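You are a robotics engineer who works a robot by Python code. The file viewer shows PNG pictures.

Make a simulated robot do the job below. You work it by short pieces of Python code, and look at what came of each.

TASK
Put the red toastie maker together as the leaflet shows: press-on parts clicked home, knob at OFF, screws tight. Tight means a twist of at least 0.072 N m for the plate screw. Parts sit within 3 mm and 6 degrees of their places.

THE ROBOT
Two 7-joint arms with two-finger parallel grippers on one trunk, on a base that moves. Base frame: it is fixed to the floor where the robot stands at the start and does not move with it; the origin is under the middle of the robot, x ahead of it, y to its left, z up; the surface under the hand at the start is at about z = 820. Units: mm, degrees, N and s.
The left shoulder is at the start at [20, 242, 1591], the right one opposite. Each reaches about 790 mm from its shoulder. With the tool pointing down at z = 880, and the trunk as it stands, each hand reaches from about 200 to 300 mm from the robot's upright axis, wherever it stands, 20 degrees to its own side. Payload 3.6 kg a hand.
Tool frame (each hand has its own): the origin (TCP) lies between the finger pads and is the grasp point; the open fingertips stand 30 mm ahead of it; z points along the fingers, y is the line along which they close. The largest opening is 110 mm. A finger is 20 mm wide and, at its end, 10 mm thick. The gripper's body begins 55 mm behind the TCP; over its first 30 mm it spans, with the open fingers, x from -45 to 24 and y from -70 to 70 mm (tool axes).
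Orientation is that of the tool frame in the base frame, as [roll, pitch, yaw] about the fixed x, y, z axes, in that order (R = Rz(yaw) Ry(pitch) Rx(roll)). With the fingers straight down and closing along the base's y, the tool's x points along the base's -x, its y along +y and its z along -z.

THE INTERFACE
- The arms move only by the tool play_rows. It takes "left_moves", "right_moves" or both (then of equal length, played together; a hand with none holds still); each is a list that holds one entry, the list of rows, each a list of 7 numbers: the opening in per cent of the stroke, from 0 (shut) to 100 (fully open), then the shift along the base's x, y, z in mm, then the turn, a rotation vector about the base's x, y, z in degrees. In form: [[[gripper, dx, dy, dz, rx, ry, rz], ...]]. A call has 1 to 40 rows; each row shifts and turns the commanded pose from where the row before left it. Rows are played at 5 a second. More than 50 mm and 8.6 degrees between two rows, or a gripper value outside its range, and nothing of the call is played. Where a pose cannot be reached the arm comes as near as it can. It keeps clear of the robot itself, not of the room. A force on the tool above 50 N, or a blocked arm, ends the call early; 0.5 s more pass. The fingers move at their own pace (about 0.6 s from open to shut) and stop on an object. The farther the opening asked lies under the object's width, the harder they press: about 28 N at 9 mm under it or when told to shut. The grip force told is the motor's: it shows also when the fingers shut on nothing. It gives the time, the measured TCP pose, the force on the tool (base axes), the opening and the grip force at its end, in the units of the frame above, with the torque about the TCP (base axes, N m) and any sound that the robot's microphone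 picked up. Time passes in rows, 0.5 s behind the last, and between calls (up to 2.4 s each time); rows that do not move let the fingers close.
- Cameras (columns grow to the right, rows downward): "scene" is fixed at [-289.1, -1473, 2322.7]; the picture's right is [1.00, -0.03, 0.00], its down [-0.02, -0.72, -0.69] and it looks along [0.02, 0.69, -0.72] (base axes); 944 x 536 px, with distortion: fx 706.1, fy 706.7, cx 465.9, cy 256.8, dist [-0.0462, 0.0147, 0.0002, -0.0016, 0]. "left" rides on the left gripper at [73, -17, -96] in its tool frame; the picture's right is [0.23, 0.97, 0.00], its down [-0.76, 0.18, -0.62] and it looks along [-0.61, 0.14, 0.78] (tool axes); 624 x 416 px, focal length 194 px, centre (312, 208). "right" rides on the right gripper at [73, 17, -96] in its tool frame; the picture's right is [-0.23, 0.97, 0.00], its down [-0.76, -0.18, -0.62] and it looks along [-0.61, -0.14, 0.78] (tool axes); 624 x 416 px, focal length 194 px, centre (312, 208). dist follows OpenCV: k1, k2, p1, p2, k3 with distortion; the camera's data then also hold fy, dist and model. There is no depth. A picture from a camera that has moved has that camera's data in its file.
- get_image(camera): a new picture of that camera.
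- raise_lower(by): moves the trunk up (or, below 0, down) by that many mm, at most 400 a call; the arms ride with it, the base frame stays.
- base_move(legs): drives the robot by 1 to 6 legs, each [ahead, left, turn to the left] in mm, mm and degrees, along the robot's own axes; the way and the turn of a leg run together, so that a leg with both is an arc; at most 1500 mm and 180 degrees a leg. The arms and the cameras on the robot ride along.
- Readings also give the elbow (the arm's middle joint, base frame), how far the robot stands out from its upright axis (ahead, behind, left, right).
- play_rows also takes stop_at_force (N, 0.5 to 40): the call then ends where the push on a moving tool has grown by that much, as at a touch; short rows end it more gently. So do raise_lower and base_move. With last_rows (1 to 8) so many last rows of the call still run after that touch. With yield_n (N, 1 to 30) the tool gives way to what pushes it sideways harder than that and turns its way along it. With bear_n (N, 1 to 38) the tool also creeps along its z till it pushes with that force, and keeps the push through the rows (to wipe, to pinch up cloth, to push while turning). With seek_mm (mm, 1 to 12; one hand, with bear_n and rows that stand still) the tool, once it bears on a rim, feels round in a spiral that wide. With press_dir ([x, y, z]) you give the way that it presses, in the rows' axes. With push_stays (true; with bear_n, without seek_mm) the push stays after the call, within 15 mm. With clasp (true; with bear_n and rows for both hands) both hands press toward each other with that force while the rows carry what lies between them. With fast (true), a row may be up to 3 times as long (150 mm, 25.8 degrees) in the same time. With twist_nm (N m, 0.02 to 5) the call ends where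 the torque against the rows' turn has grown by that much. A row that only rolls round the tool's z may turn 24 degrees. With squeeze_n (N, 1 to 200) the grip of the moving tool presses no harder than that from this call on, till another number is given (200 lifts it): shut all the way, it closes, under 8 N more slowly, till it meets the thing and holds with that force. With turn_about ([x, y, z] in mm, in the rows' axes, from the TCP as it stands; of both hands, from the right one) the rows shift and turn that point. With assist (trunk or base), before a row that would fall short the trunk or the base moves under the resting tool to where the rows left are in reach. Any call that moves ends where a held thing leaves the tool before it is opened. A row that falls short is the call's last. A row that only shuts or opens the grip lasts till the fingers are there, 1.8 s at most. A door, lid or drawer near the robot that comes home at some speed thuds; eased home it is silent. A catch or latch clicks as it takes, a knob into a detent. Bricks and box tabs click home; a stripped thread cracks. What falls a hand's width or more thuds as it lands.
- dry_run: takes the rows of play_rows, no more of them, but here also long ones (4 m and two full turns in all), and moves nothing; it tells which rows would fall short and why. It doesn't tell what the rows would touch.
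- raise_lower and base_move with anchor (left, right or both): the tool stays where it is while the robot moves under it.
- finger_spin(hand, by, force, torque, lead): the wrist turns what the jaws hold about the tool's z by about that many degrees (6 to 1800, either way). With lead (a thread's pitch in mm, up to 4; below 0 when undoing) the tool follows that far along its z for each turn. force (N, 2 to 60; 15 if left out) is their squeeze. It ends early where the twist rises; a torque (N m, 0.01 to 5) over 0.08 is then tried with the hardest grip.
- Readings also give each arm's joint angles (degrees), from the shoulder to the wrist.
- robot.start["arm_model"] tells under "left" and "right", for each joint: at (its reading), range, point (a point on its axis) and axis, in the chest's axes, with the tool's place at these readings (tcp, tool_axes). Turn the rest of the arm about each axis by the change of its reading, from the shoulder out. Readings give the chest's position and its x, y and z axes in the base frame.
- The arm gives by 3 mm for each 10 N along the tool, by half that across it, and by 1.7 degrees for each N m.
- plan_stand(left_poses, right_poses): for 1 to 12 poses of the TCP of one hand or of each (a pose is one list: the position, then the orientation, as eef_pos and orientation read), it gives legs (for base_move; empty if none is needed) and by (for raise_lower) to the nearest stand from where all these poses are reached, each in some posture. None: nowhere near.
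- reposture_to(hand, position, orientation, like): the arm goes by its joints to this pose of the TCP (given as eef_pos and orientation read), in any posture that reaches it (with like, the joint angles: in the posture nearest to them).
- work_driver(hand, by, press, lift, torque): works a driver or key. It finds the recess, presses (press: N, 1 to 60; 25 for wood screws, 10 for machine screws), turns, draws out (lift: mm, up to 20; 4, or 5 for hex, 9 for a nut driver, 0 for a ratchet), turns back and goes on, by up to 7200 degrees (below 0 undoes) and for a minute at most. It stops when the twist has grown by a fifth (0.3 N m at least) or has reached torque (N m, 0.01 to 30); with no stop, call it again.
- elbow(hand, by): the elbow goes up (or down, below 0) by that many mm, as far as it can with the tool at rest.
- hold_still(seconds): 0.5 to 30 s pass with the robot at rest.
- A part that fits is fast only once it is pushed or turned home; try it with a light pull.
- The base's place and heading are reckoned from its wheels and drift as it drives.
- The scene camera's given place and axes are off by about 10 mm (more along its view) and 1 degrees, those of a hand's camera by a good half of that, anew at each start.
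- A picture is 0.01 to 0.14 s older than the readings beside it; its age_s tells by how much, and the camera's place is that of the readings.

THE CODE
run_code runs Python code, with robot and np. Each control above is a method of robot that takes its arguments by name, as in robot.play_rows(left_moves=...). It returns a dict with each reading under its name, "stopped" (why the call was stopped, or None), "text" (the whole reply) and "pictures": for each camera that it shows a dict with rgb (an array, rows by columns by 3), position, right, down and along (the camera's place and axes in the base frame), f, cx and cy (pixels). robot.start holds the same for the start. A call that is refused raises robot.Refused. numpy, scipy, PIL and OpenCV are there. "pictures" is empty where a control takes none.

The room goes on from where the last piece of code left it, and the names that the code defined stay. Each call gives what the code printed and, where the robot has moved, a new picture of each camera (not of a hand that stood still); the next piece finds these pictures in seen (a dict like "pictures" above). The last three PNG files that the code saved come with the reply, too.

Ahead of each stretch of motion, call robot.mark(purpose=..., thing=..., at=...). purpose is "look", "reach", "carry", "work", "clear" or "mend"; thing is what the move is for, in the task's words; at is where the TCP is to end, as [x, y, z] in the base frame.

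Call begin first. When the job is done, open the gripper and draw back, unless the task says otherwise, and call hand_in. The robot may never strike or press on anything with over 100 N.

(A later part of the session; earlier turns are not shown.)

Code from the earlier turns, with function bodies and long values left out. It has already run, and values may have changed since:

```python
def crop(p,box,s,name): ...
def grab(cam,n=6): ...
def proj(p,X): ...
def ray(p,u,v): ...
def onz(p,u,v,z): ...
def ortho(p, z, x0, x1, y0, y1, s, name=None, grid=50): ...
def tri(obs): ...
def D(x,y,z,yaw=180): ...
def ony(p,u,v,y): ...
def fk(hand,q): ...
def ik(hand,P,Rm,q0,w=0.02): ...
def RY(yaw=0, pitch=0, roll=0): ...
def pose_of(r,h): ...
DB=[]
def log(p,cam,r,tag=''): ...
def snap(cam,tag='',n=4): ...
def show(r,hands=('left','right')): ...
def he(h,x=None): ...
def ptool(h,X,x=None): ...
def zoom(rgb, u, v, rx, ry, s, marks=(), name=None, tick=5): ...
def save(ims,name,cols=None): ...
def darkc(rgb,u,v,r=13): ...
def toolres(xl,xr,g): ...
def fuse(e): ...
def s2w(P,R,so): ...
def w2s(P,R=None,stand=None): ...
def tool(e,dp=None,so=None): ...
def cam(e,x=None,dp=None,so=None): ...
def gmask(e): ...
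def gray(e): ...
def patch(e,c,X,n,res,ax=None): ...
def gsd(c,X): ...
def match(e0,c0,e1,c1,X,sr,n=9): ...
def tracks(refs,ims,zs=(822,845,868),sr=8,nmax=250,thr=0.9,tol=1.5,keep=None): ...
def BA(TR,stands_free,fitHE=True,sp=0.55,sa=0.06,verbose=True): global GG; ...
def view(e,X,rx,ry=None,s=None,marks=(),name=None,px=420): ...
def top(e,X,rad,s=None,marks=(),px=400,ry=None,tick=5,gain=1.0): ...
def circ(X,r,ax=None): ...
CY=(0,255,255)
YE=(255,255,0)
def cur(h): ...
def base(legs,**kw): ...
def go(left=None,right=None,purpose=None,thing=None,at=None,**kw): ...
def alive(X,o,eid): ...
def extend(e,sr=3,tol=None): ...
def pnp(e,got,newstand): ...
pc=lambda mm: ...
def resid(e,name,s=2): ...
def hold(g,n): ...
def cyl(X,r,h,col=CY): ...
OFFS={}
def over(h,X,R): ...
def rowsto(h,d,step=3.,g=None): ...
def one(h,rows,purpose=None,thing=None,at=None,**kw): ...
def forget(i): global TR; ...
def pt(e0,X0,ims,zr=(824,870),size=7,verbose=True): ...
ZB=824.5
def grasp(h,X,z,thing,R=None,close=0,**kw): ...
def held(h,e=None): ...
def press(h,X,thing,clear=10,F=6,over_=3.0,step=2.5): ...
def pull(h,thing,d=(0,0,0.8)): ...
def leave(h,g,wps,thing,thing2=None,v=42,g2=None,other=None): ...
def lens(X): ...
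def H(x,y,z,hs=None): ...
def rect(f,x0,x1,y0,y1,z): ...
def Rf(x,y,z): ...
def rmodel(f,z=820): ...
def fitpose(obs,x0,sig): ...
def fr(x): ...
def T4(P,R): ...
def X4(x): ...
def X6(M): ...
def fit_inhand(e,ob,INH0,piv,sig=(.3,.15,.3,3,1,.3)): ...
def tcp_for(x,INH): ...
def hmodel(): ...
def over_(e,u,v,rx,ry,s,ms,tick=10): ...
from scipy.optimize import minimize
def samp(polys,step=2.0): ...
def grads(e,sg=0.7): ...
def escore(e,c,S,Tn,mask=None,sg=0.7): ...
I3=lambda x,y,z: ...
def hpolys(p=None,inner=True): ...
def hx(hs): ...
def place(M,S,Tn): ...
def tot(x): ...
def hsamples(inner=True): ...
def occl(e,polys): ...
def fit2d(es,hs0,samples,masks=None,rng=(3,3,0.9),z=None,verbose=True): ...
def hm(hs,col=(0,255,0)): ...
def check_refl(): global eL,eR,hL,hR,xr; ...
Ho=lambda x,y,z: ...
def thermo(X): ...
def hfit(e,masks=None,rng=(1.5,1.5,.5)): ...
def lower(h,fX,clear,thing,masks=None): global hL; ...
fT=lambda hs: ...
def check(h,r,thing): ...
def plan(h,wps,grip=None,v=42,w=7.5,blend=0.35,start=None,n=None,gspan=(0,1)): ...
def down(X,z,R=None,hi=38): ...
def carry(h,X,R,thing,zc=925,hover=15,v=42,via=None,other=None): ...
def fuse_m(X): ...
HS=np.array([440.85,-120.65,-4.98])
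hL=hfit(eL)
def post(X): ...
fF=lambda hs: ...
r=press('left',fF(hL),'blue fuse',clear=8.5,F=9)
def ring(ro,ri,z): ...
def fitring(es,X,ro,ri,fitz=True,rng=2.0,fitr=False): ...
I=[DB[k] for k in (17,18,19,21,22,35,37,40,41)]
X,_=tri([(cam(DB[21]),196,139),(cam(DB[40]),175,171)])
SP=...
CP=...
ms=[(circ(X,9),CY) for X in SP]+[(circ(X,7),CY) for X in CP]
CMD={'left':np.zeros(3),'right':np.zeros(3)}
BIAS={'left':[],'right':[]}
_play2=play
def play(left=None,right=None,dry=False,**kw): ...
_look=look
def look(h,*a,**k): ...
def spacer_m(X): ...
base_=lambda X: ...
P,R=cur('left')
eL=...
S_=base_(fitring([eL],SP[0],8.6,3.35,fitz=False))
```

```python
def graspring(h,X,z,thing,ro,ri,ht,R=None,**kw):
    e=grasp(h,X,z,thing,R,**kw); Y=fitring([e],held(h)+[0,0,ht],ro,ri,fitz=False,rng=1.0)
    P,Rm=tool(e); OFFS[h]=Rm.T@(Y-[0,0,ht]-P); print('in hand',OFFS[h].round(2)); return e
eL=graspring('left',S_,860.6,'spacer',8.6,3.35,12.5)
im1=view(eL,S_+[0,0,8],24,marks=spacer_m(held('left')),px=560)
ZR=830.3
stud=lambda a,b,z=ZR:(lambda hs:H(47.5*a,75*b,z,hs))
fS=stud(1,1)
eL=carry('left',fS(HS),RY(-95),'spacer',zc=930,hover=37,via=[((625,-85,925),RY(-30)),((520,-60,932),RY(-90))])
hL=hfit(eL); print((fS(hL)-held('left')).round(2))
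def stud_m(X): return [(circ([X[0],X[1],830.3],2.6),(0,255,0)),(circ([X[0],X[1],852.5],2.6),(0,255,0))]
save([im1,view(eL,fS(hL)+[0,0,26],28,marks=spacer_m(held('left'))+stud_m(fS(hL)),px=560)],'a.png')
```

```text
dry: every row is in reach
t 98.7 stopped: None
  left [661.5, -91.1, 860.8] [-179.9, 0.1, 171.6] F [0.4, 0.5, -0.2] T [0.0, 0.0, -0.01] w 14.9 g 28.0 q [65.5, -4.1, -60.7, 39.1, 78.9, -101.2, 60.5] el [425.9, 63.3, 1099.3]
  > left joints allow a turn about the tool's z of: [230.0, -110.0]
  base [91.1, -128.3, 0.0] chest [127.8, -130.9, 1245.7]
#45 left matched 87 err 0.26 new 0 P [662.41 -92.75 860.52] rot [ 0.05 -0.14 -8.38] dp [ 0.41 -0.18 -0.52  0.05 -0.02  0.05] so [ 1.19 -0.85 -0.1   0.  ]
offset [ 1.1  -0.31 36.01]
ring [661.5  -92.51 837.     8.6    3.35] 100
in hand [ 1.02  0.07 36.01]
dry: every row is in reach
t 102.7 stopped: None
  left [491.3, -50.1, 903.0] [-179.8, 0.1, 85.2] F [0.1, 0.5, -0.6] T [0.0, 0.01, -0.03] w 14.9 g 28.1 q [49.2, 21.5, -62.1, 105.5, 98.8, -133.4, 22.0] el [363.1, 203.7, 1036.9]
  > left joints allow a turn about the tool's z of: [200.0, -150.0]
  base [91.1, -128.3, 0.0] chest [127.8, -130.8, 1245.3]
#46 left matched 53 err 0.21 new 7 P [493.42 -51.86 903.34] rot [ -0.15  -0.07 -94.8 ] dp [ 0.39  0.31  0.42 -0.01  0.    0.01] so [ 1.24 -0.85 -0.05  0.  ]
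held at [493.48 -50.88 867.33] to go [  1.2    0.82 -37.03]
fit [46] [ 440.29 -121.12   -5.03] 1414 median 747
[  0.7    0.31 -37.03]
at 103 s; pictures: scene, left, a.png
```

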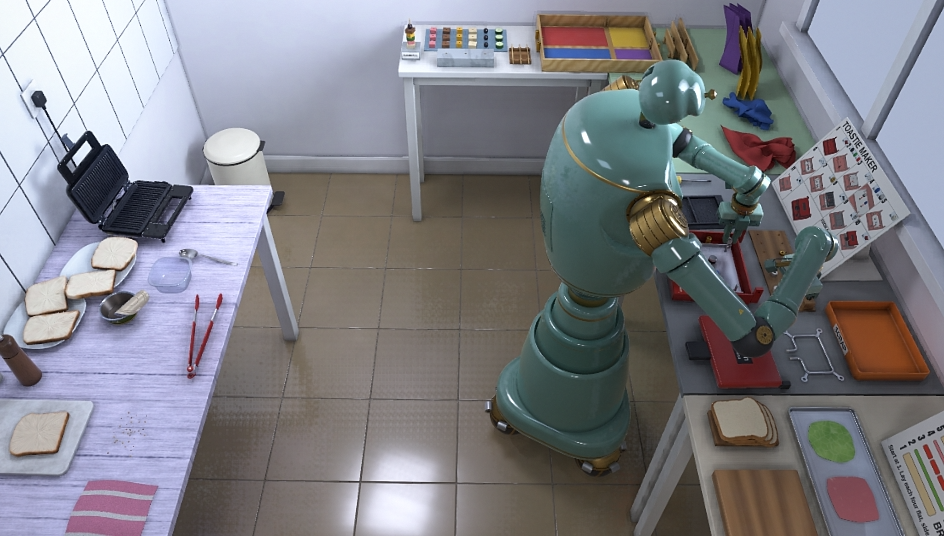

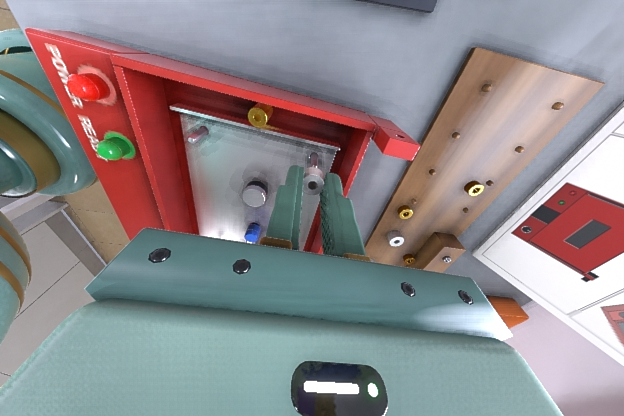

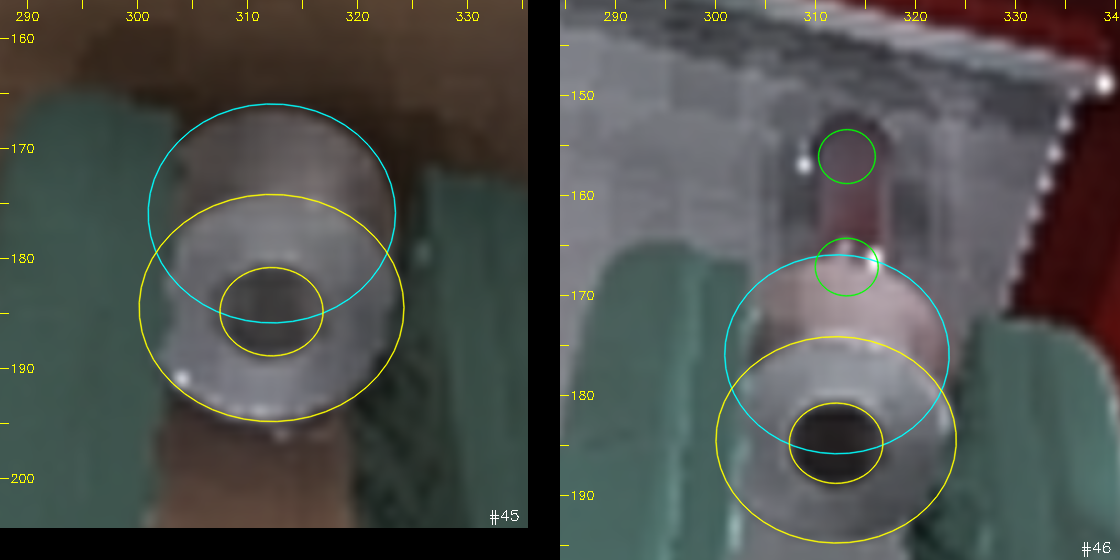

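```python
def thread(h,X,thing,top=852.8,F=4,gain=0.75,over_=2.0,purpose='carry'):
    X=np.array(X,float); B=held(h); d=X-B; z1=min(-0.5,top+2.5-B[2])
    rows=rowsto(h,[gain*d[0],gain*d[1],z1],5)+rowsto(h,[0,0,-6],2)+rowsto(h,[0,0,d[2]-z1+6-over_],4)
    r=one(h,rows,purpose,thing,cur(h)[0]+d,stop_at_force=F)
    print('seat error',(held(h)-X).round(1)); return r
r=thread('left',fS(hL)+[0.3,0,0],'spacer')
```

```text
dry: every row is in reach
t 105.4 stopped: None
  left [494.5, -50.1, 865.3] [-179.9, 0.2, 85.2] F [1.1, -1.4, 2.8] T [-0.02, -0.05, -0.04] w 14.9 g 27.7 q [44.3, 20.4, -61.0, 101.4, 89.3, -127.5, 13.8] el [346.5, 196.8, 1017.4]
  > left joints allow a turn about the tool's z of: [180.0, -160.0]
  base [91.1, -128.3, 0.0] chest [127.8, -130.8, 1245.3]
seat error [ 1.3  0.5 -1.1]
at 105 s; pictures: scene, left
```

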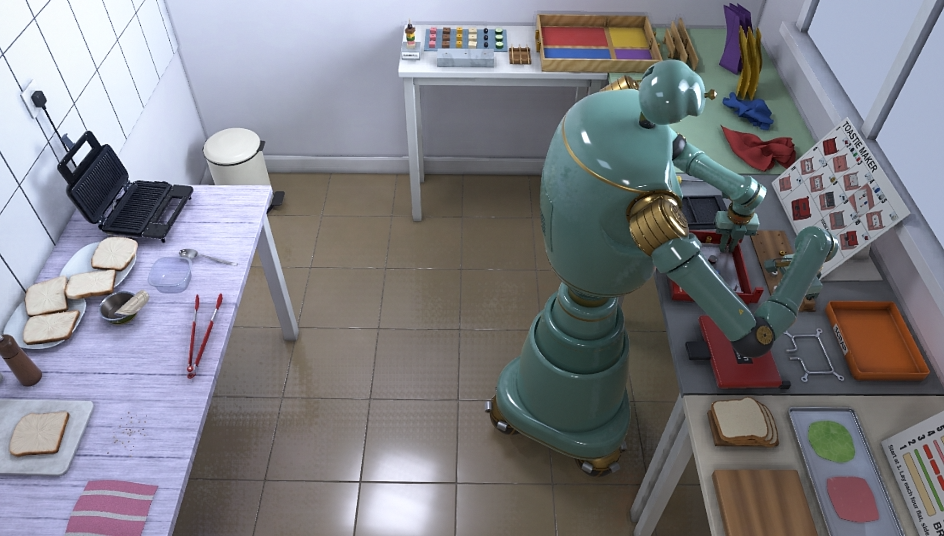

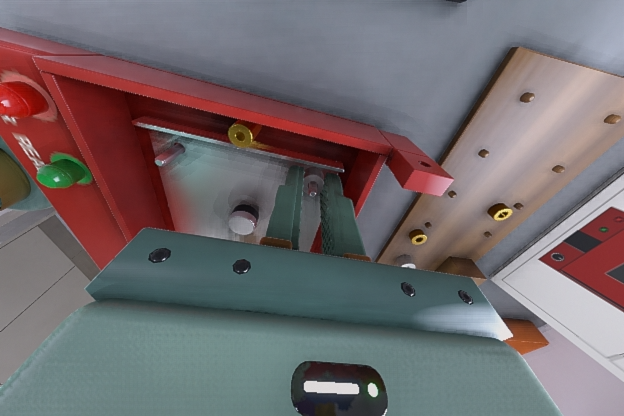

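```python
r=one('left',rowsto('left',[0,0,-3.2],0.8),'work','spacer',cur('left')[0],stop_at_force=10)
eL=look('left','spacer down',new=False,full=False); print(held('left'))
save([view(eL,held('left')+[0,0,12],24,marks=spacer_m(held('left'))+stud_m(fS(hL)),px=560)],'a.png')
```

```text
dry: every row is in reach
t 107.0 stopped: stopped in row 4 (left hand): the force on the tool changed by as much as was asked; the commanded pose now lies on the row's line, as far along as the tool got
  left [495.0, -50.2, 865.3] [-179.9, 0.1, 85.2] F [1.2, 0.5, 1.1] T [0.01, -0.05, -0.01] w 14.9 g 28.1 q [44.4, 20.4, -61.1, 101.2, 89.3, -127.4, 13.8] el [348.8, 195.2, 1017.1]
  > left joints allow a turn about the tool's z of: [180.0, -160.0]
  > stopped in row 4 (left hand): the force on the tool changed by as much as was asked; the commanded pose now lies on the row's line, as far along as the tool got
  base [91.1, -128.3, 0.0] chest [127.6, -130.8, 1245.2]
#47 left matched 28 err 0.25 new 0 P [494.8  -51.01 865.32] rot [ -0.15  -0.05 -94.83] dp [-0.57  0.12 -0.41  0.02  0.05 -0.02] so [ 1.24 -0.85 -0.05  0.  ]
[494.86203749 -50.01391185 829.30701768]
at 107 s; pictures: scene, a.png
```

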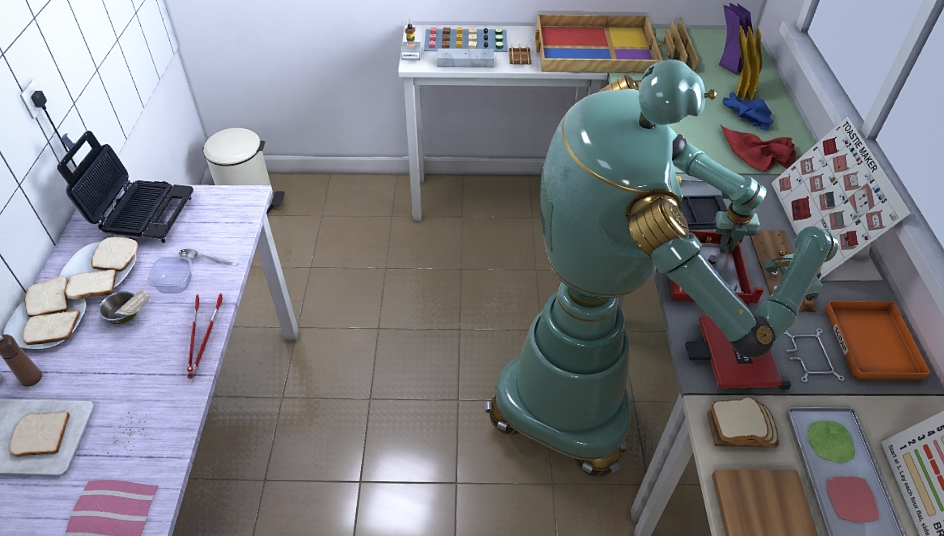

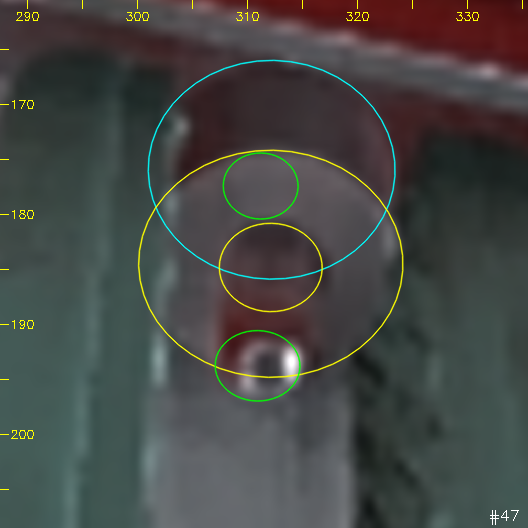

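```python
S_=base_(SP[1]); P,R=cur('left')
eL=leave('left',21,[(P+[0,0,45],None,25),((560,-105,925),None)]+down(S_,874),'spacer','spacer',g2=25)
S_=base_(fitring([eL],SP[1],8.6,3.35,fitz=False))
assert np.linalg.norm(S_[:2]-SP[1][:2])<1.5
eL=graspring('left',S_,860.6,'spacer',8.6,3.35,12.5)
im1=view(eL,S_+[0,0,8],24,marks=spacer_m(held('left')),px=560)
fS=stud(-1,1)
eL=carry('left',fS(HS),RY(-95),'spacer',zc=922,hover=37)
hL=hfit(eL); print((fS(hL)-held('left')).round(2))
save([im1,view(eL,fS(hL)+[0,0,26],28,marks=spacer_m(held('left'))+stud_m(fS(hL)),px=560)],'a.png')
print([(i,b.round(1)) for i,b in BIAS['left']])
```

```text
dry: every row is in reach
t 110.2 stopped: None
  left [611.3, -139.2, 873.9] [180.0, -0.1, 85.3] F [-0.1, -0.6, -0.4] T [0.02, -0.02, -0.02] w 24.7 g 0.1 q [59.3, -4.2, -58.6, 56.4, 79.1, -113.7, -8.6] el [407.1, 63.5, 1070.2]
  > left joints allow a turn about the tool's z of: [160.0, -190.0]
  base [91.1, -128.3, 0.0] chest [127.4, -130.2, 1243.6]
#48 left matched 51 err 0.26 new 26 P [ 611.98 -141.34  874.38] rot [  0.08   0.04 -94.8 ] dp [-0.49 -0.98  0.07 -0.   -0.02 -0.02] so [ 1.19 -0.85 -0.07 -0.  ]
ring [ 611.77 -140.67  837.04    8.6     3.35] 259
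dry: every row is in reach
t 111.7 stopped: None
  left [611.3, -140.5, 861.3] [180.0, -0.1, 85.3] F [1.2, -0.6, -0.3] T [0.0, -0.04, 0.0] w 14.9 g 27.9 q [58.6, -4.6, -59.0, 54.2, 77.1, -110.7, -11.0] el [401.0, 58.8, 1069.7]
  > left joints allow a turn about the tool's z of: [160.0, -190.0]
  base [91.1, -128.3, 0.0] chest [127.4, -130.2, 1243.6]
#49 left matched 46 err 0.26 new 0 P [ 612.05 -140.59  860.65] rot [ -0.04  -0.01 -94.75] dp [-0.4   0.64 -0.5  -0.02 -0.02 -0.03] so [ 1.18 -0.82 -0.08 -0.  ]
offset [-0.09 -0.25 36.15]
ring [ 612.12 -141.22  837.      8.6     3.35] 69
in hand [-0.61  0.15 36.15]
dry: every row is in reach
t 114.6 stopped: None
  left [398.3, -39.8, 902.5] [179.8, -0.2, 84.8] F [0.5, -0.2, 0.1] T [0.02, 0.01, 0.01] w 14.9 g 27.6 q [45.4, 28.2, -70.2, 125.1, 99.9, -136.0, 38.5] el [336.9, 231.3, 1028.1]
  > left joints allow a turn about the tool's z of: [220.0, -130.0]
  base [91.1, -128.3, 0.0] chest [127.1, -130.0, 1244.1]
#50 left matched 32 err 0.38 new 4 P [398.59 -41.68 902.1 ] rot [  0.2    0.19 -95.19] dp [-0.15 -0.48 -0.22 -0.    0.01  0.08] so [ 1.19 -0.82 -0.09 -0.  ]
held at [398.82 -42.19 865.95] to go [  1.22   0.38 -35.65]
fit [50] [ 440.91 -121.12   -5.  ] 1825 median 1178
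[  1.31  -0.08 -35.65]
[(44, array([ 437.7, -149.2,  867. ])), (45, array([ 438.8, -149.1,  866.9])), (46, array([ 437.7, -149.9,  866.9])), (47, array([ 438.3, -149.3,  871.1])), (48, array([ 438.7, -149.7,  871.5])), (49, array([ 438.9, -149.7,  871.5])), (50, array([ 437.6, -150.2,  870.2]))]
at 115 s; pictures: scene, left, a.png
```

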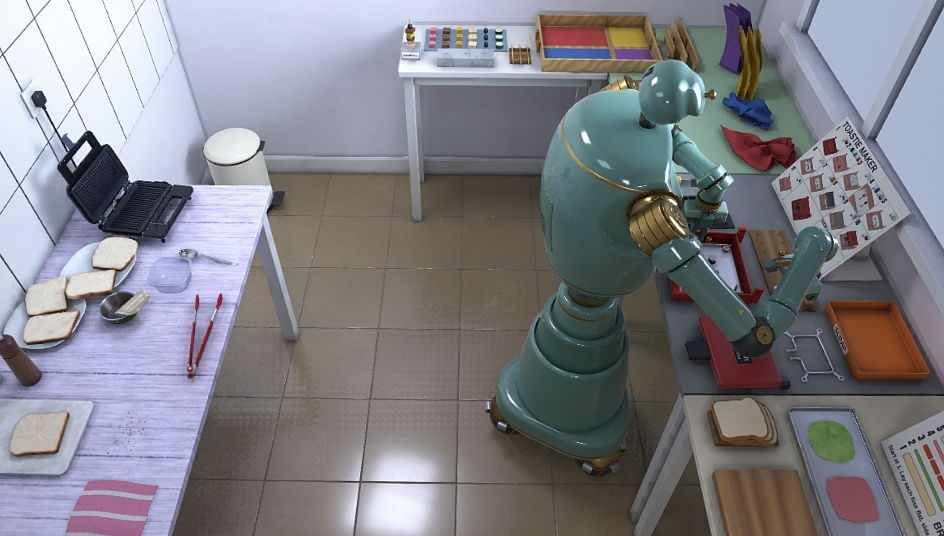

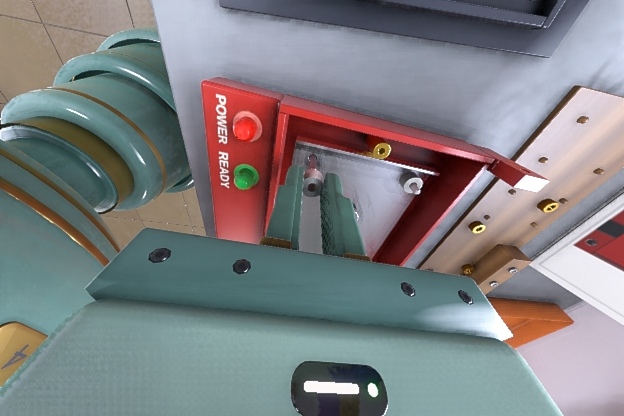

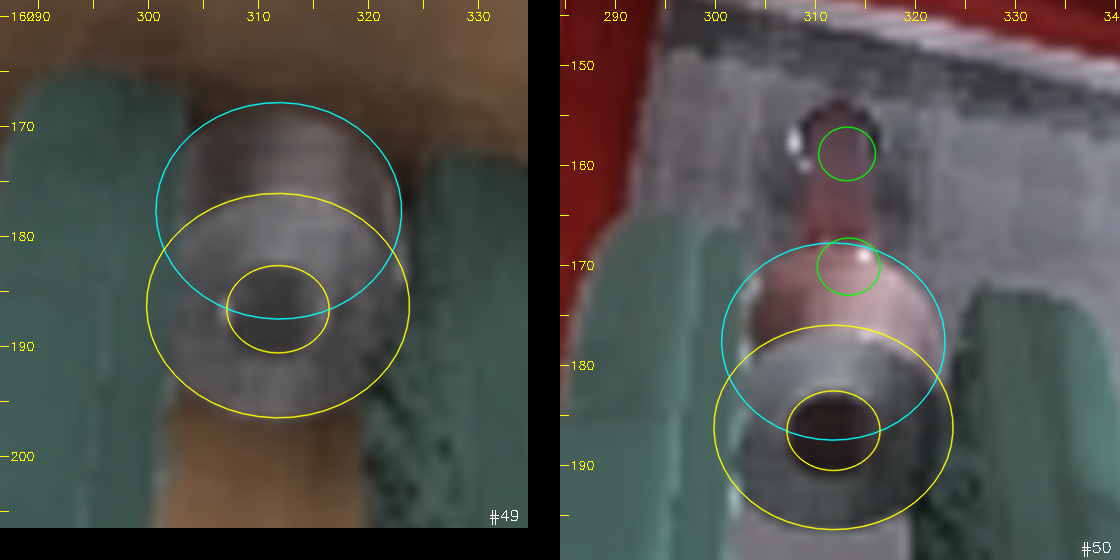

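```python
ZR=829.8
stud=lambda a,b,z=ZR:(lambda hs:H(48*a,75*b,z,hs))
fS=stud(-1,1)
r=thread('left',fS(hL),'spacer',gain=0.9,over_=1.5)
B=held('left'); assert abs(B[2]-ZR)<2.2
P,R=cur('left'); S_=base_(SP[3])
CMD['right']=np.zeros(3)
rr=plan('right',down(S_,874,RY(85),hi=45),grip=pc(25))
eL=leave('left',21,[(P+[0,0,45],None,25),((450,20,935),RY(-80)),((520,95,950),RY(-60))],'spacer',None,g2=21)
robot.mark(purpose='reach',thing='spacer',at=[S_[0],S_[1],860])
one('right',rr); eR=look('right','spacer hover')
S_=base_(fitring([eR],SP[3],8.6,3.35,fitz=False))
save([view(eR,S_+[0,0,8],24,marks=spacer_m(S_),px=500)],'a.png')
```

```text
dry: every row is in reach
t 117.4 stopped: None
  left [398.8, -40.4, 865.0] [179.8, -0.2, 84.8] F [-0.4, -0.5, 0.7] T [0.01, -0.01, 0.0] w 14.9 g 28.0 q [38.2, 27.4, -67.8, 120.7, 89.6, -131.8, 29.4] el [311.5, 230.7, 1004.9]
  > left joints allow a turn about the tool's z of: [200.0, -140.0]
  base [91.1, -128.3, 0.0] chest [127.2, -130.1, 1243.9]
seat error [ 0.6  0.5 -1. ]
dry: every row is in reach
t 120.0 stopped: None
  left [518.0, 98.2, 950.1] [-179.5, 0.3, 120.1] F [-1.1, 0.3, 0.0] T [0.0, -0.01, 0.02] w 21.0 g 0.0 q [51.6, 44.4, -53.0, 111.7, 109.5, -128.8, 40.5] el [334.0, 313.5, 1087.9]
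  > left joints allow a turn about the tool's z of: [230.0, -140.0]
  base [91.1, -128.3, 0.0] chest [127.4, -130.1, 1244.1]
#51 left matched 39 err 1.25 new 17 P [519.01  96.02 950.54] rot [ -0.41  -0.25 -59.95] dp [ 0.01 -0.78  0.54 -0.   -0.05 -0.04] so [ 1.13 -0.82 -0.09 -0.01]
dry: every row is in reach
t 123.7 stopped: None
  right [617.3, -248.0, 874.0] [-179.8, -0.1, -94.9] F [0.2, 0.1, 0.1] T [0.0, 0.01, -0.02] w 25.4 g 0.0 q [49.4, 10.4, -43.4, 73.3, 79.4, -125.7, -3.5] el [377.7, -408.7, 1030.8]
  > right joints allow a turn about the tool's z of: [200.0, -170.0]
  base [91.1, -128.3, 0.0] chest [127.4, -129.9, 1243.6]
#52 right matched 9 err 0.22 new 8 P [ 617.36 -249.3   873.7 ] rot [-0.27  0.13 85.15] dp [ 0.04 -0.86  0.2  -0.01 -0.    0.  ] so [ 1.09 -0.85 -0.07 -0.01]
ring [ 618.38 -247.84  836.95    8.6     3.35] 280
at 124 s; pictures: scene, right, left, a.png
```

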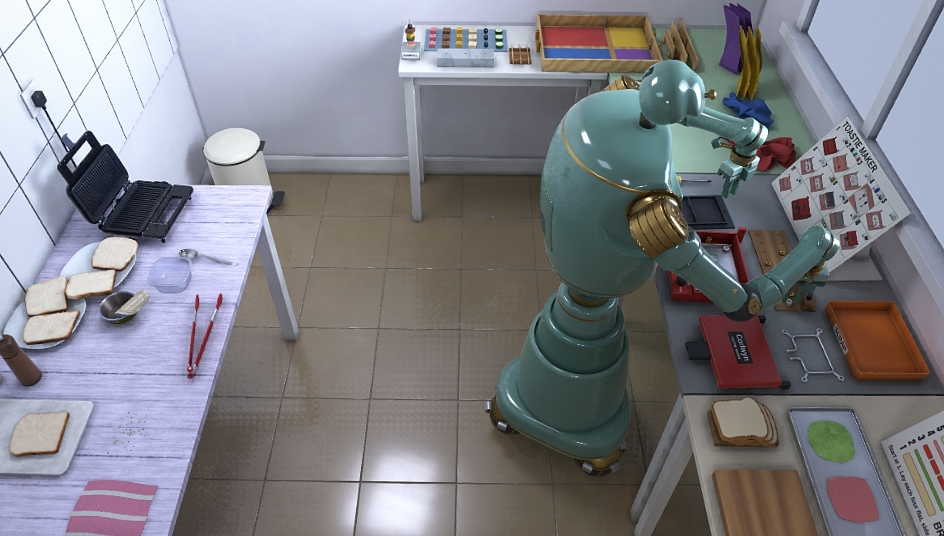

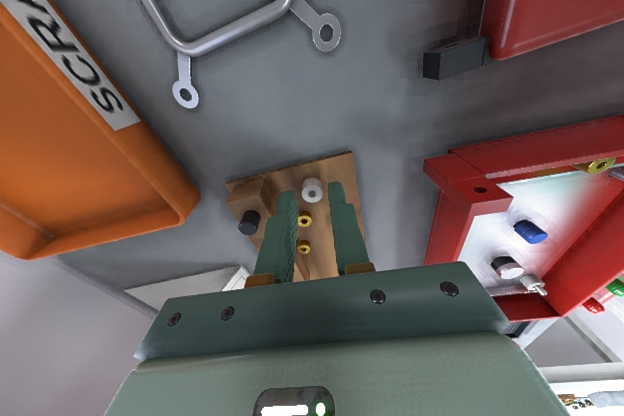

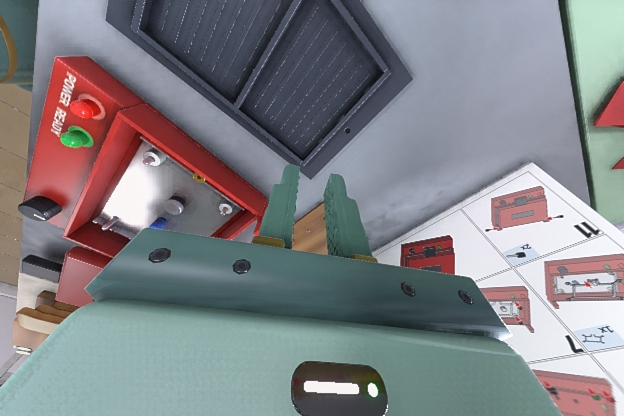

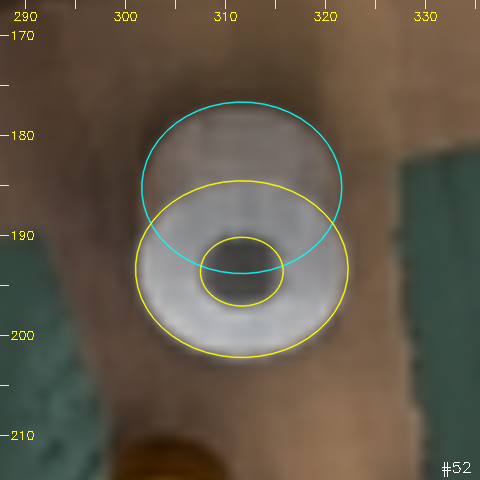

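```python
eR=graspring('right',S_,860.6,'spacer',8.6,3.35,12.5)
im1=view(eR,S_+[0,0,8],24,marks=spacer_m(held('right')),px=560)
fS=stud(-1,-1)
eR=carry('right',fS(HS),RY(85),'spacer',zc=930,hover=37)
hL=hfit(eR); print((fS(hL)-held('right')).round(2))
save([im1,view(eR,fS(hL)+[0,0,26],28,marks=spacer_m(held('right'))+stud_m(fS(hL)),px=560)],'a.png')
print([(i,b.round(1)) for i,b in BIAS['right']])
```

```text
dry: every row is in reach
t 125.1 stopped: None
  right [617.1, -246.9, 860.3] [-179.8, -0.1, -94.9] F [-0.7, -0.5, 0.5] T [0.02, -0.01, 0.0] w 15.2 g 27.4 q [49.1, 9.7, -44.0, 70.9, 76.7, -122.2, -6.2] el [376.1, -404.0, 1033.2]
  > right joints allow a turn about the tool's z of: [200.0, -160.0]
  base [91.1, -128.3, 0.0] chest [127.4, -129.9, 1243.6]
#53 right matched 8 err 0.13 new 0 P [ 618.11 -247.04  860.44] rot [-0.25  0.09 85.14] dp [ 0.37 -0.19 -0.13  0.    0.    0.02] so [ 1.1  -0.87 -0.06 -0.01]
offset [ 0.72 -0.17 35.95]
ring [ 618.17 -247.71  837.      8.6     3.35] 83
in hand [ 0.61  0.05 35.95]
dry: every row is in reach
t 127.9 stopped: None
  right [386.3, -188.0, 902.6] [179.9, 0.1, -94.9] F [0.1, 0.2, -0.3] T [0.0, 0.02, -0.02] w 15.2 g 27.6 q [46.0, 22.7, -72.7, 123.4, 100.9, -138.6, 54.2] el [349.1, -466.1, 1024.1]
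  > right joints allow a turn about the tool's z of: [120.0, -230.0]
  base [91.1, -128.3, 0.0] chest [127.1, -129.9, 1244.3]
#54 right matched 26 err 0.19 new 4 P [ 387.59 -189.41  903.2 ] rot [ 0.04 -0.06 85.05] dp [ 0.18 -0.7   0.44 -0.05  0.   -0.02] so [ 1.06 -0.91 -0.05 -0.01]
held at [ 387.47 -189.97  867.26] to go [ -0.95  -1.23 -37.46]
fit [54] [ 441.14 -120.59   -5.  ] 1832 median 1198
[ -0.68  -1.16 -37.46]
[(52, array([ 543.4, -340.2,  965.1])), (53, array([ 543.2, -339.4,  964.9])), (54, array([ 544.1, -338.3,  965.4]))]
at 128 s; pictures: scene, right, a.png
```

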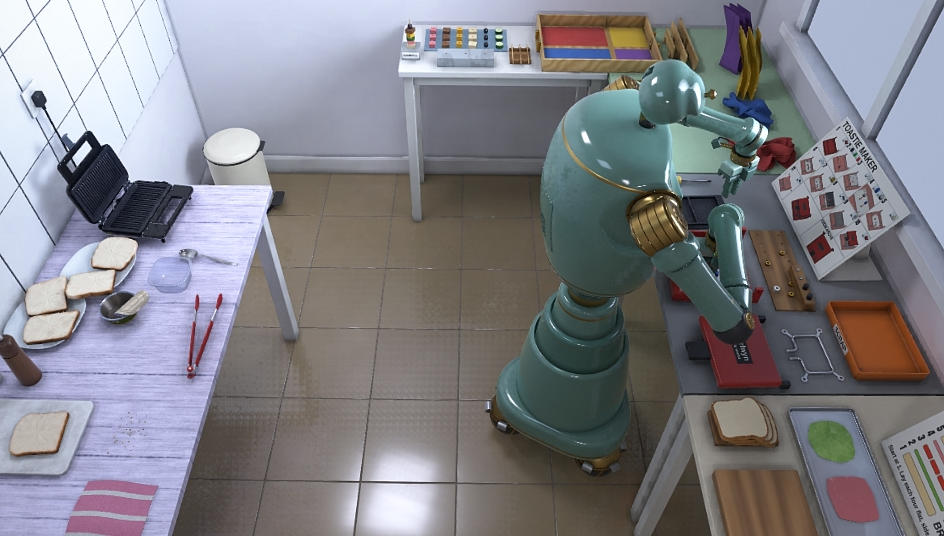

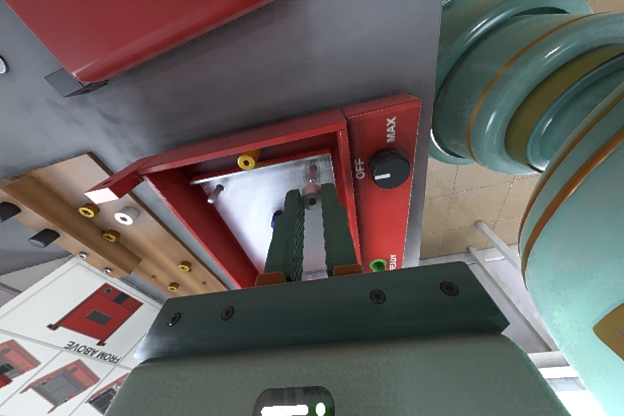

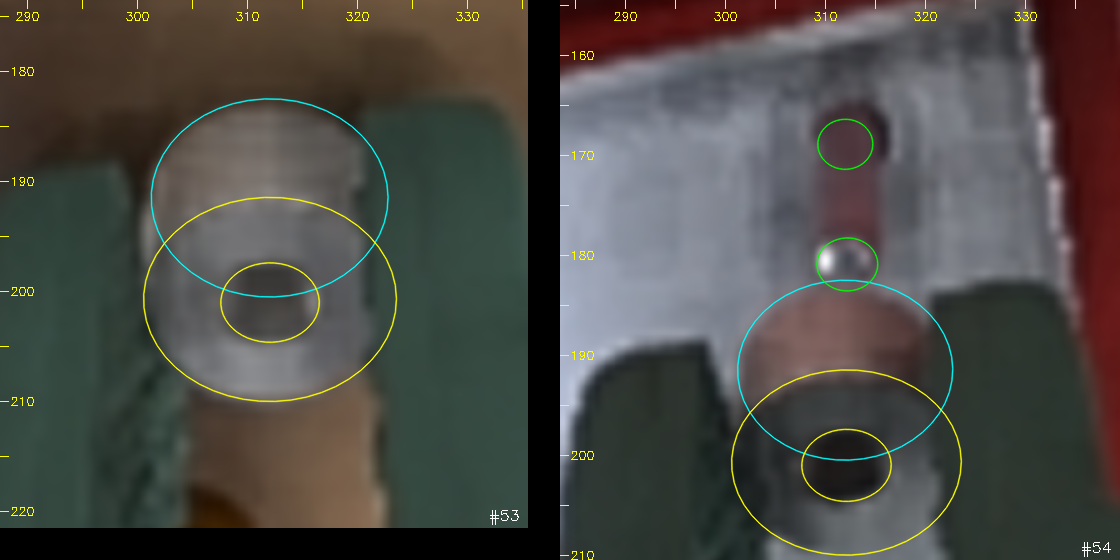

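```python
r=thread('right',fS(hL)+[0.1,-0.2,0],'spacer',gain=0.9,over_=1.5)
B=held('right'); assert abs(B[2]-ZR)<2.2
S_=base_(SP[2]); P,R=cur('right')
eR=leave('right',21,[(P+[0,0,45],None,25),((520,-197,920),None)]+down(S_,874),'spacer','spacer',g2=25)
S_=base_(fitring([eR],SP[2],8.6,3.35,fitz=False))
assert np.linalg.norm(S_[:2]-SP[2][:2])<1.5
eR=graspring('right',S_,860.6,'spacer',8.6,3.35,12.5)
im1=view(eR,S_+[0,0,8],24,marks=spacer_m(held('right')),px=560)
fS=stud(1,-1)
eR=carry('right',fS(HS),RY(85),'spacer',zc=920,hover=37)
hL=hfit(eR); print((fS(hL)-held('right')).round(2))
save([im1,view(eR,fS(hL)+[0,0,26],28,marks=spacer_m(held('right'))+stud_m(fS(hL)),px=560)],'a.png')
```

```text
dry: every row is in reach
t 129.7 stopped: stopped in row 7 (right hand): the force on the tool changed by as much as was asked; the commanded pose now lies on the row's line, as far along as the tool got
  right [386.3, -188.7, 886.9] [179.9, 0.1, -94.8] F [-0.6, 0.0, -0.3] T [0.03, -0.02, 0.01] w 15.1 g 28.1 q [43.4, 22.8, -72.2, 121.7, 96.4, -136.4, 50.3] el [334.6, -467.0, 1015.1]
  > right joints allow a turn about the tool's z of: [120.0, -230.0]
  > stopped in row 7 (right hand): the force on the tool changed by as much as was asked; the commanded pose now lies on the row's line, as far along as the tool got
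  base [91.1, -128.3, 0.0] chest [127.1, -129.8, 1244.3]
seat error [ 0.3  1.2 21.1]
Traceback (most recent call last):
  File "code70", line 3, in <module>
    B=held('right'); assert abs(B[2]-ZR)<2.2
                            ^^^^^^^^^^^^^^^^
AssertionError
at 130 s; pictures: scene, right
```

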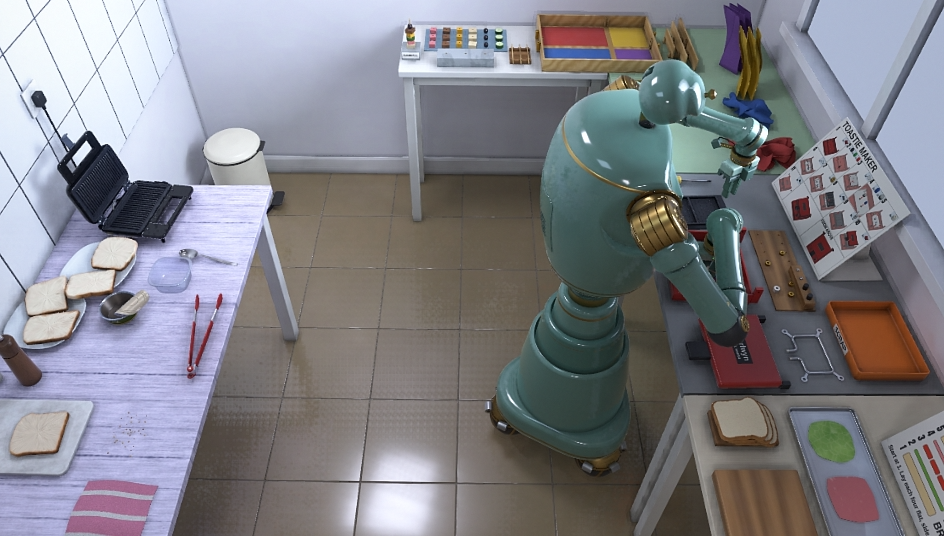

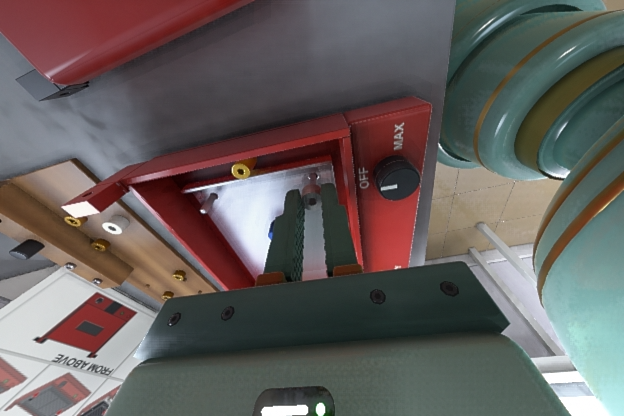

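```python
eR=look('right','spacer touch',new=False,full=False); hL=hfit(eR); print((fS(hL)-held('right')).round(2))
save([view(eR,fS(hL)+[0,0,20],24,marks=spacer_m(held('right'))+stud_m(fS(hL)),px=560),view(eR,fS(hL)+[0,0,20],24,px=560)],'a.png')
```

```text
#55 right matched 24 err 0.13 new 0 P [ 387.27 -189.54  888.16] rot [ 0.02 -0.07 85.17] dp [ 0.16 -0.48  0.92 -0.01 -0.03 -0.04] so [ 1.06 -0.91 -0.05 -0.01]
fit [55] [ 440.85 -120.77   -4.92] 1845 median 1167
[ -0.57  -1.28 -22.41]
at 130 s; pictures: a.png
```

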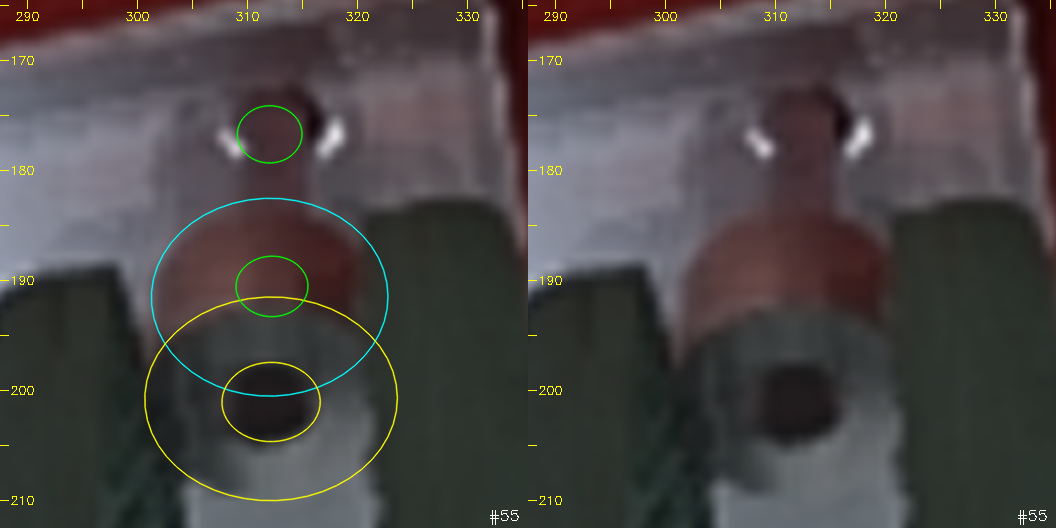

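```python
rows=rowsto('right',[-0.6,-1.5,0.3],1)+rowsto('right',[0,0,-5],1.7)+rowsto('right',[0,0,-19.2],4)
r=one('right',rows,'carry','spacer',cur('right')[0]+[-.6,-1.5,-22.4],stop_at_force=4)
print((held('right')-fS(hL)).round(1))
B=held('right'); assert abs(B[2]-ZR)<2.2
S_=base_(SP[2]); P,R=cur('right')
eR=leave('right',21,[(P+[0,0,45],None,25),((520,-197,920),None)]+down(S_,874),'spacer','spacer',g2=25)
S_=base_(fitring([eR],SP[2],8.6,3.35,fitz=False))
assert np.linalg.norm(S_[:2]-SP[2][:2])<1.5
eR=graspring('right',S_,860.6,'spacer',8.6,3.35,12.5)
im1=view(eR,S_+[0,0,8],24,marks=spacer_m(held('right')),px=560)
fS=stud(1,-1)
eR=carry('right',fS(HS),RY(85),'spacer',zc=920,hover=37)
hL=hfit(eR); print((fS(hL)-held('right')).round(2))
save([im1,view(eR,fS(hL)+[0,0,26],28,marks=spacer_m(held('right'))+stud_m(fS(hL)),px=560)],'a.png')
print([(i,b.round(1)) for i,b in BIAS['right']])
```

```text
dry: every row is in reach
t 131.6 stopped: stopped in row 7 (right hand): the force on the tool changed by as much as was asked; the commanded pose now lies on the row's line, as far along as the tool got
  right [385.4, -190.5, 882.4] [179.9, 0.2, -94.9] F [1.5, 3.8, -0.3] T [0.1, -0.02, -0.02] w 15.1 g 27.9 q [42.3, 23.3, -72.1, 121.8, 94.6, -135.5, 48.9] el [330.1, -469.8, 1010.0]
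  > right joints allow a turn about the tool's z of: [120.0, -220.0]
  > stopped in row 7 (right hand): the force on the tool changed by as much as was asked; the commanded pose now lies on the row's line, as far along as the tool got
  base [91.1, -128.3, 0.0] chest [128.4, -128.5, 1244.7]
[-0.3 -0.5 16.6]
Traceback (most recent call last):
  File "code72", line 5, in <module>
    B=held('right'); assert abs(B[2]-ZR)<2.2
                            ^^^^^^^^^^^^^^^^
AssertionError
at 132 s; pictures: scene, right
```

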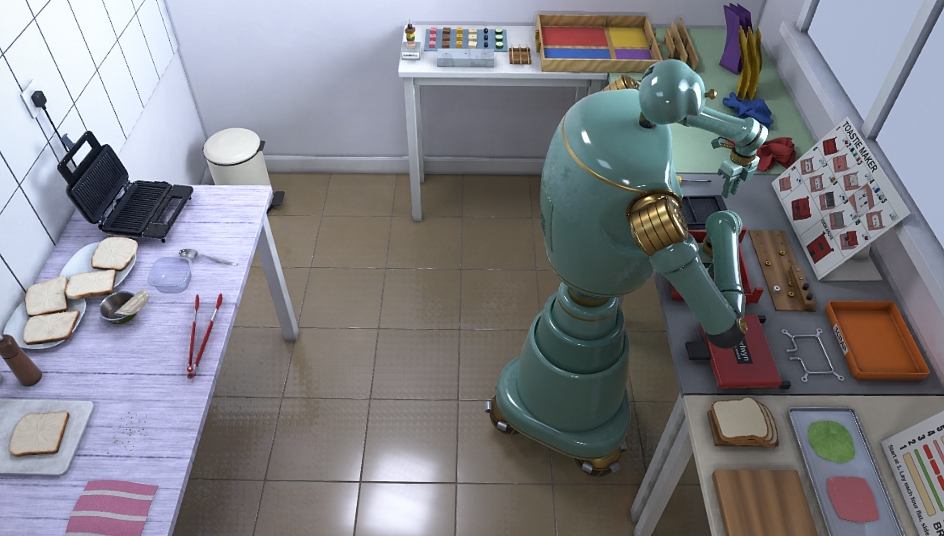

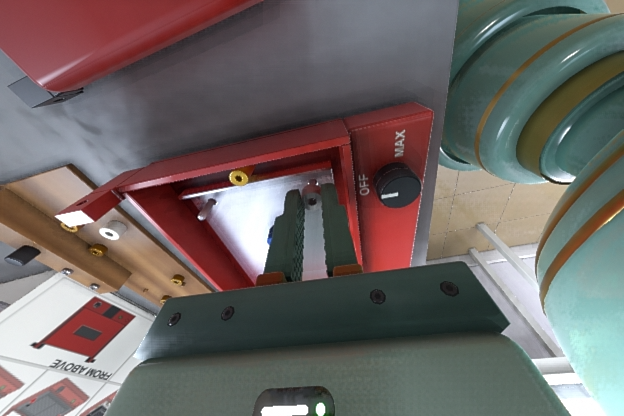

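```python
rows=rowsto('right',[0.35,0.9,-1.5],2)+rowsto('right',[0,0,-16.3],3.3)
r=one('right',rows,'carry','spacer',cur('right')[0]+[.3,.9,-16.6],stop_at_force=7)
print((held('right')-fS(hL)).round(1))
B=held('right'); assert abs(B[2]-ZR)<2.2
S_=base_(SP[2]); P,R=cur('right')
eR=leave('right',21,[(P+[0,0,45],None,25),((520,-197,920),None)]+down(S_,874),'spacer','spacer',g2=25)
S_=base_(fitring([eR],SP[2],8.6,3.35,fitz=False))
assert np.linalg.norm(S_[:2]-SP[2][:2])<1.5
eR=graspring('right',S_,860.6,'spacer',8.6,3.35,12.5)
im1=view(eR,S_+[0,0,8],24,marks=spacer_m(held('right')),px=560)
fS=stud(1,-1)
eR=carry('right',fS(HS),RY(85),'spacer',zc=920,hover=37)
hL=hfit(eR); print((fS(hL)-held('right')).round(2))
save([im1,view(eR,fS(hL)+[0,0,26],28,marks=spacer_m(held('right'))+stud_m(fS(hL)),px=560)],'a.png')
print([(i,b.round(1)) for i,b in BIAS['right']])
```

```text
dry: every row is in reach
t 133.2 stopped: None
  right [384.6, -191.4, 865.8] [179.9, 0.0, -94.9] F [-0.1, 0.4, -0.7] T [0.0, 0.05, 0.0] w 15.1 g 28.3 q [39.8, 23.0, -71.7, 119.7, 90.1, -133.2, 45.0] el [321.8, -469.8, 1000.1]
  > right joints allow a turn about the tool's z of: [120.0, -210.0]
  base [91.1, -128.3, 0.0] chest [128.2, -129.0, 1244.7]
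[-1.1 -1.5  0. ]
dry: every row is in reach
t 137.1 stopped: None
  right [599.1, -199.1, 874.1] [179.7, -0.2, -95.2] F [-1.5, -0.7, -0.2] T [-0.01, 0.01, -0.01] w 24.2 g 0.1 q [53.3, 8.7, -54.2, 73.2, 83.8, -121.9, 4.2] el [387.9, -397.2, 1043.9]
  > right joints allow a turn about the tool's z of: [180.0, -170.0]
  base [91.1, -128.3, 0.0] chest [128.4, -129.0, 1244.3]
#56 right matched 4 err 0.39 new 20 P [ 599.04 -199.44  873.96] rot [ 0.27  0.15 84.88] dp [-0.45 -0.58 -0.01  0.   -0.04  0.04] so [ 1.03 -0.96 -0.04 -0.01]
ring [ 599.66 -200.37  836.93    8.6     3.35] 259
dry: every row is in reach
t 138.5 stopped: None
  right [600.0, -199.2, 860.2] [179.7, 0.2, -95.2] F [0.0, -0.1, -0.3] T [-0.03, 0.0, 0.02] w 15.8 g 28.4 q [52.4, 8.4, -54.3, 71.2, 81.2, -118.6, 1.1] el [387.6, -395.4, 1041.5]
  > right joints allow a turn about the tool's z of: [190.0, -170.0]
  base [91.1, -128.3, 0.0] chest [128.4, -128.9, 1244.3]
#57 right matched 7 err 0.13 new 0 P [ 600.73 -201.12  860.31] rot [ 0.32 -0.11 84.81] dp [ 0.33 -0.87  0.11 -0.01 -0.01  0.02] so [ 1.01 -0.98 -0.03 -0.01]
offset [-0.58  0.93 35.81]
ring [ 601.03 -200.23  836.99    8.6     3.35] 104
in hand [-0.85 -0.42 35.81]
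dry: every row is in reach
t 140.8 stopped: None
  right [482.1, -201.1, 904.6] [-179.9, 0.1, -95.2] F [-0.2, 0.1, 0.4] T [0.04, -0.01, -0.03] w 15.8 g 28.4 q [47.8, 20.1, -61.7, 107.0, 99.1, -136.1, 35.1] el [359.1, -456.0, 1029.1]
  > right joints allow a turn about the tool's z of: [140.0, -210.0]
  base [91.1, -128.3, 0.0] chest [128.1, -128.9, 1244.9]
#58 right matched 21 err 0.4 new 25 P [ 482.44 -201.52  904.14] rot [-0.16 -0.14 84.77] dp [-0.02 -0.43 -0.42  0.01 -0.01 -0.03] so [ 1.03 -1.   -0.04 -0.01]
held at [ 483.05 -200.63  868.34] to go [ -0.89   1.1  -38.54]
fit [58] [ 440.32 -120.57   -5.01] 1390 median 785
[ -1.46   1.16 -38.54]
[(52, array([ 543.4, -340.2,  965.1])), (53, array([ 543.2, -339.4,  964.9])), (54, array([ 544.1, -338.3,  965.4])), (55, array([ 544.3, -337.2,  989.3])), (56, array([ 542.4, -338.4, 1008.5])), (57, array([ 543.4, -339.1, 1008.2])), (58, array([ 544.2, -340.3, 1009.8]))]
at 141 s; pictures: scene, right, a.png
```

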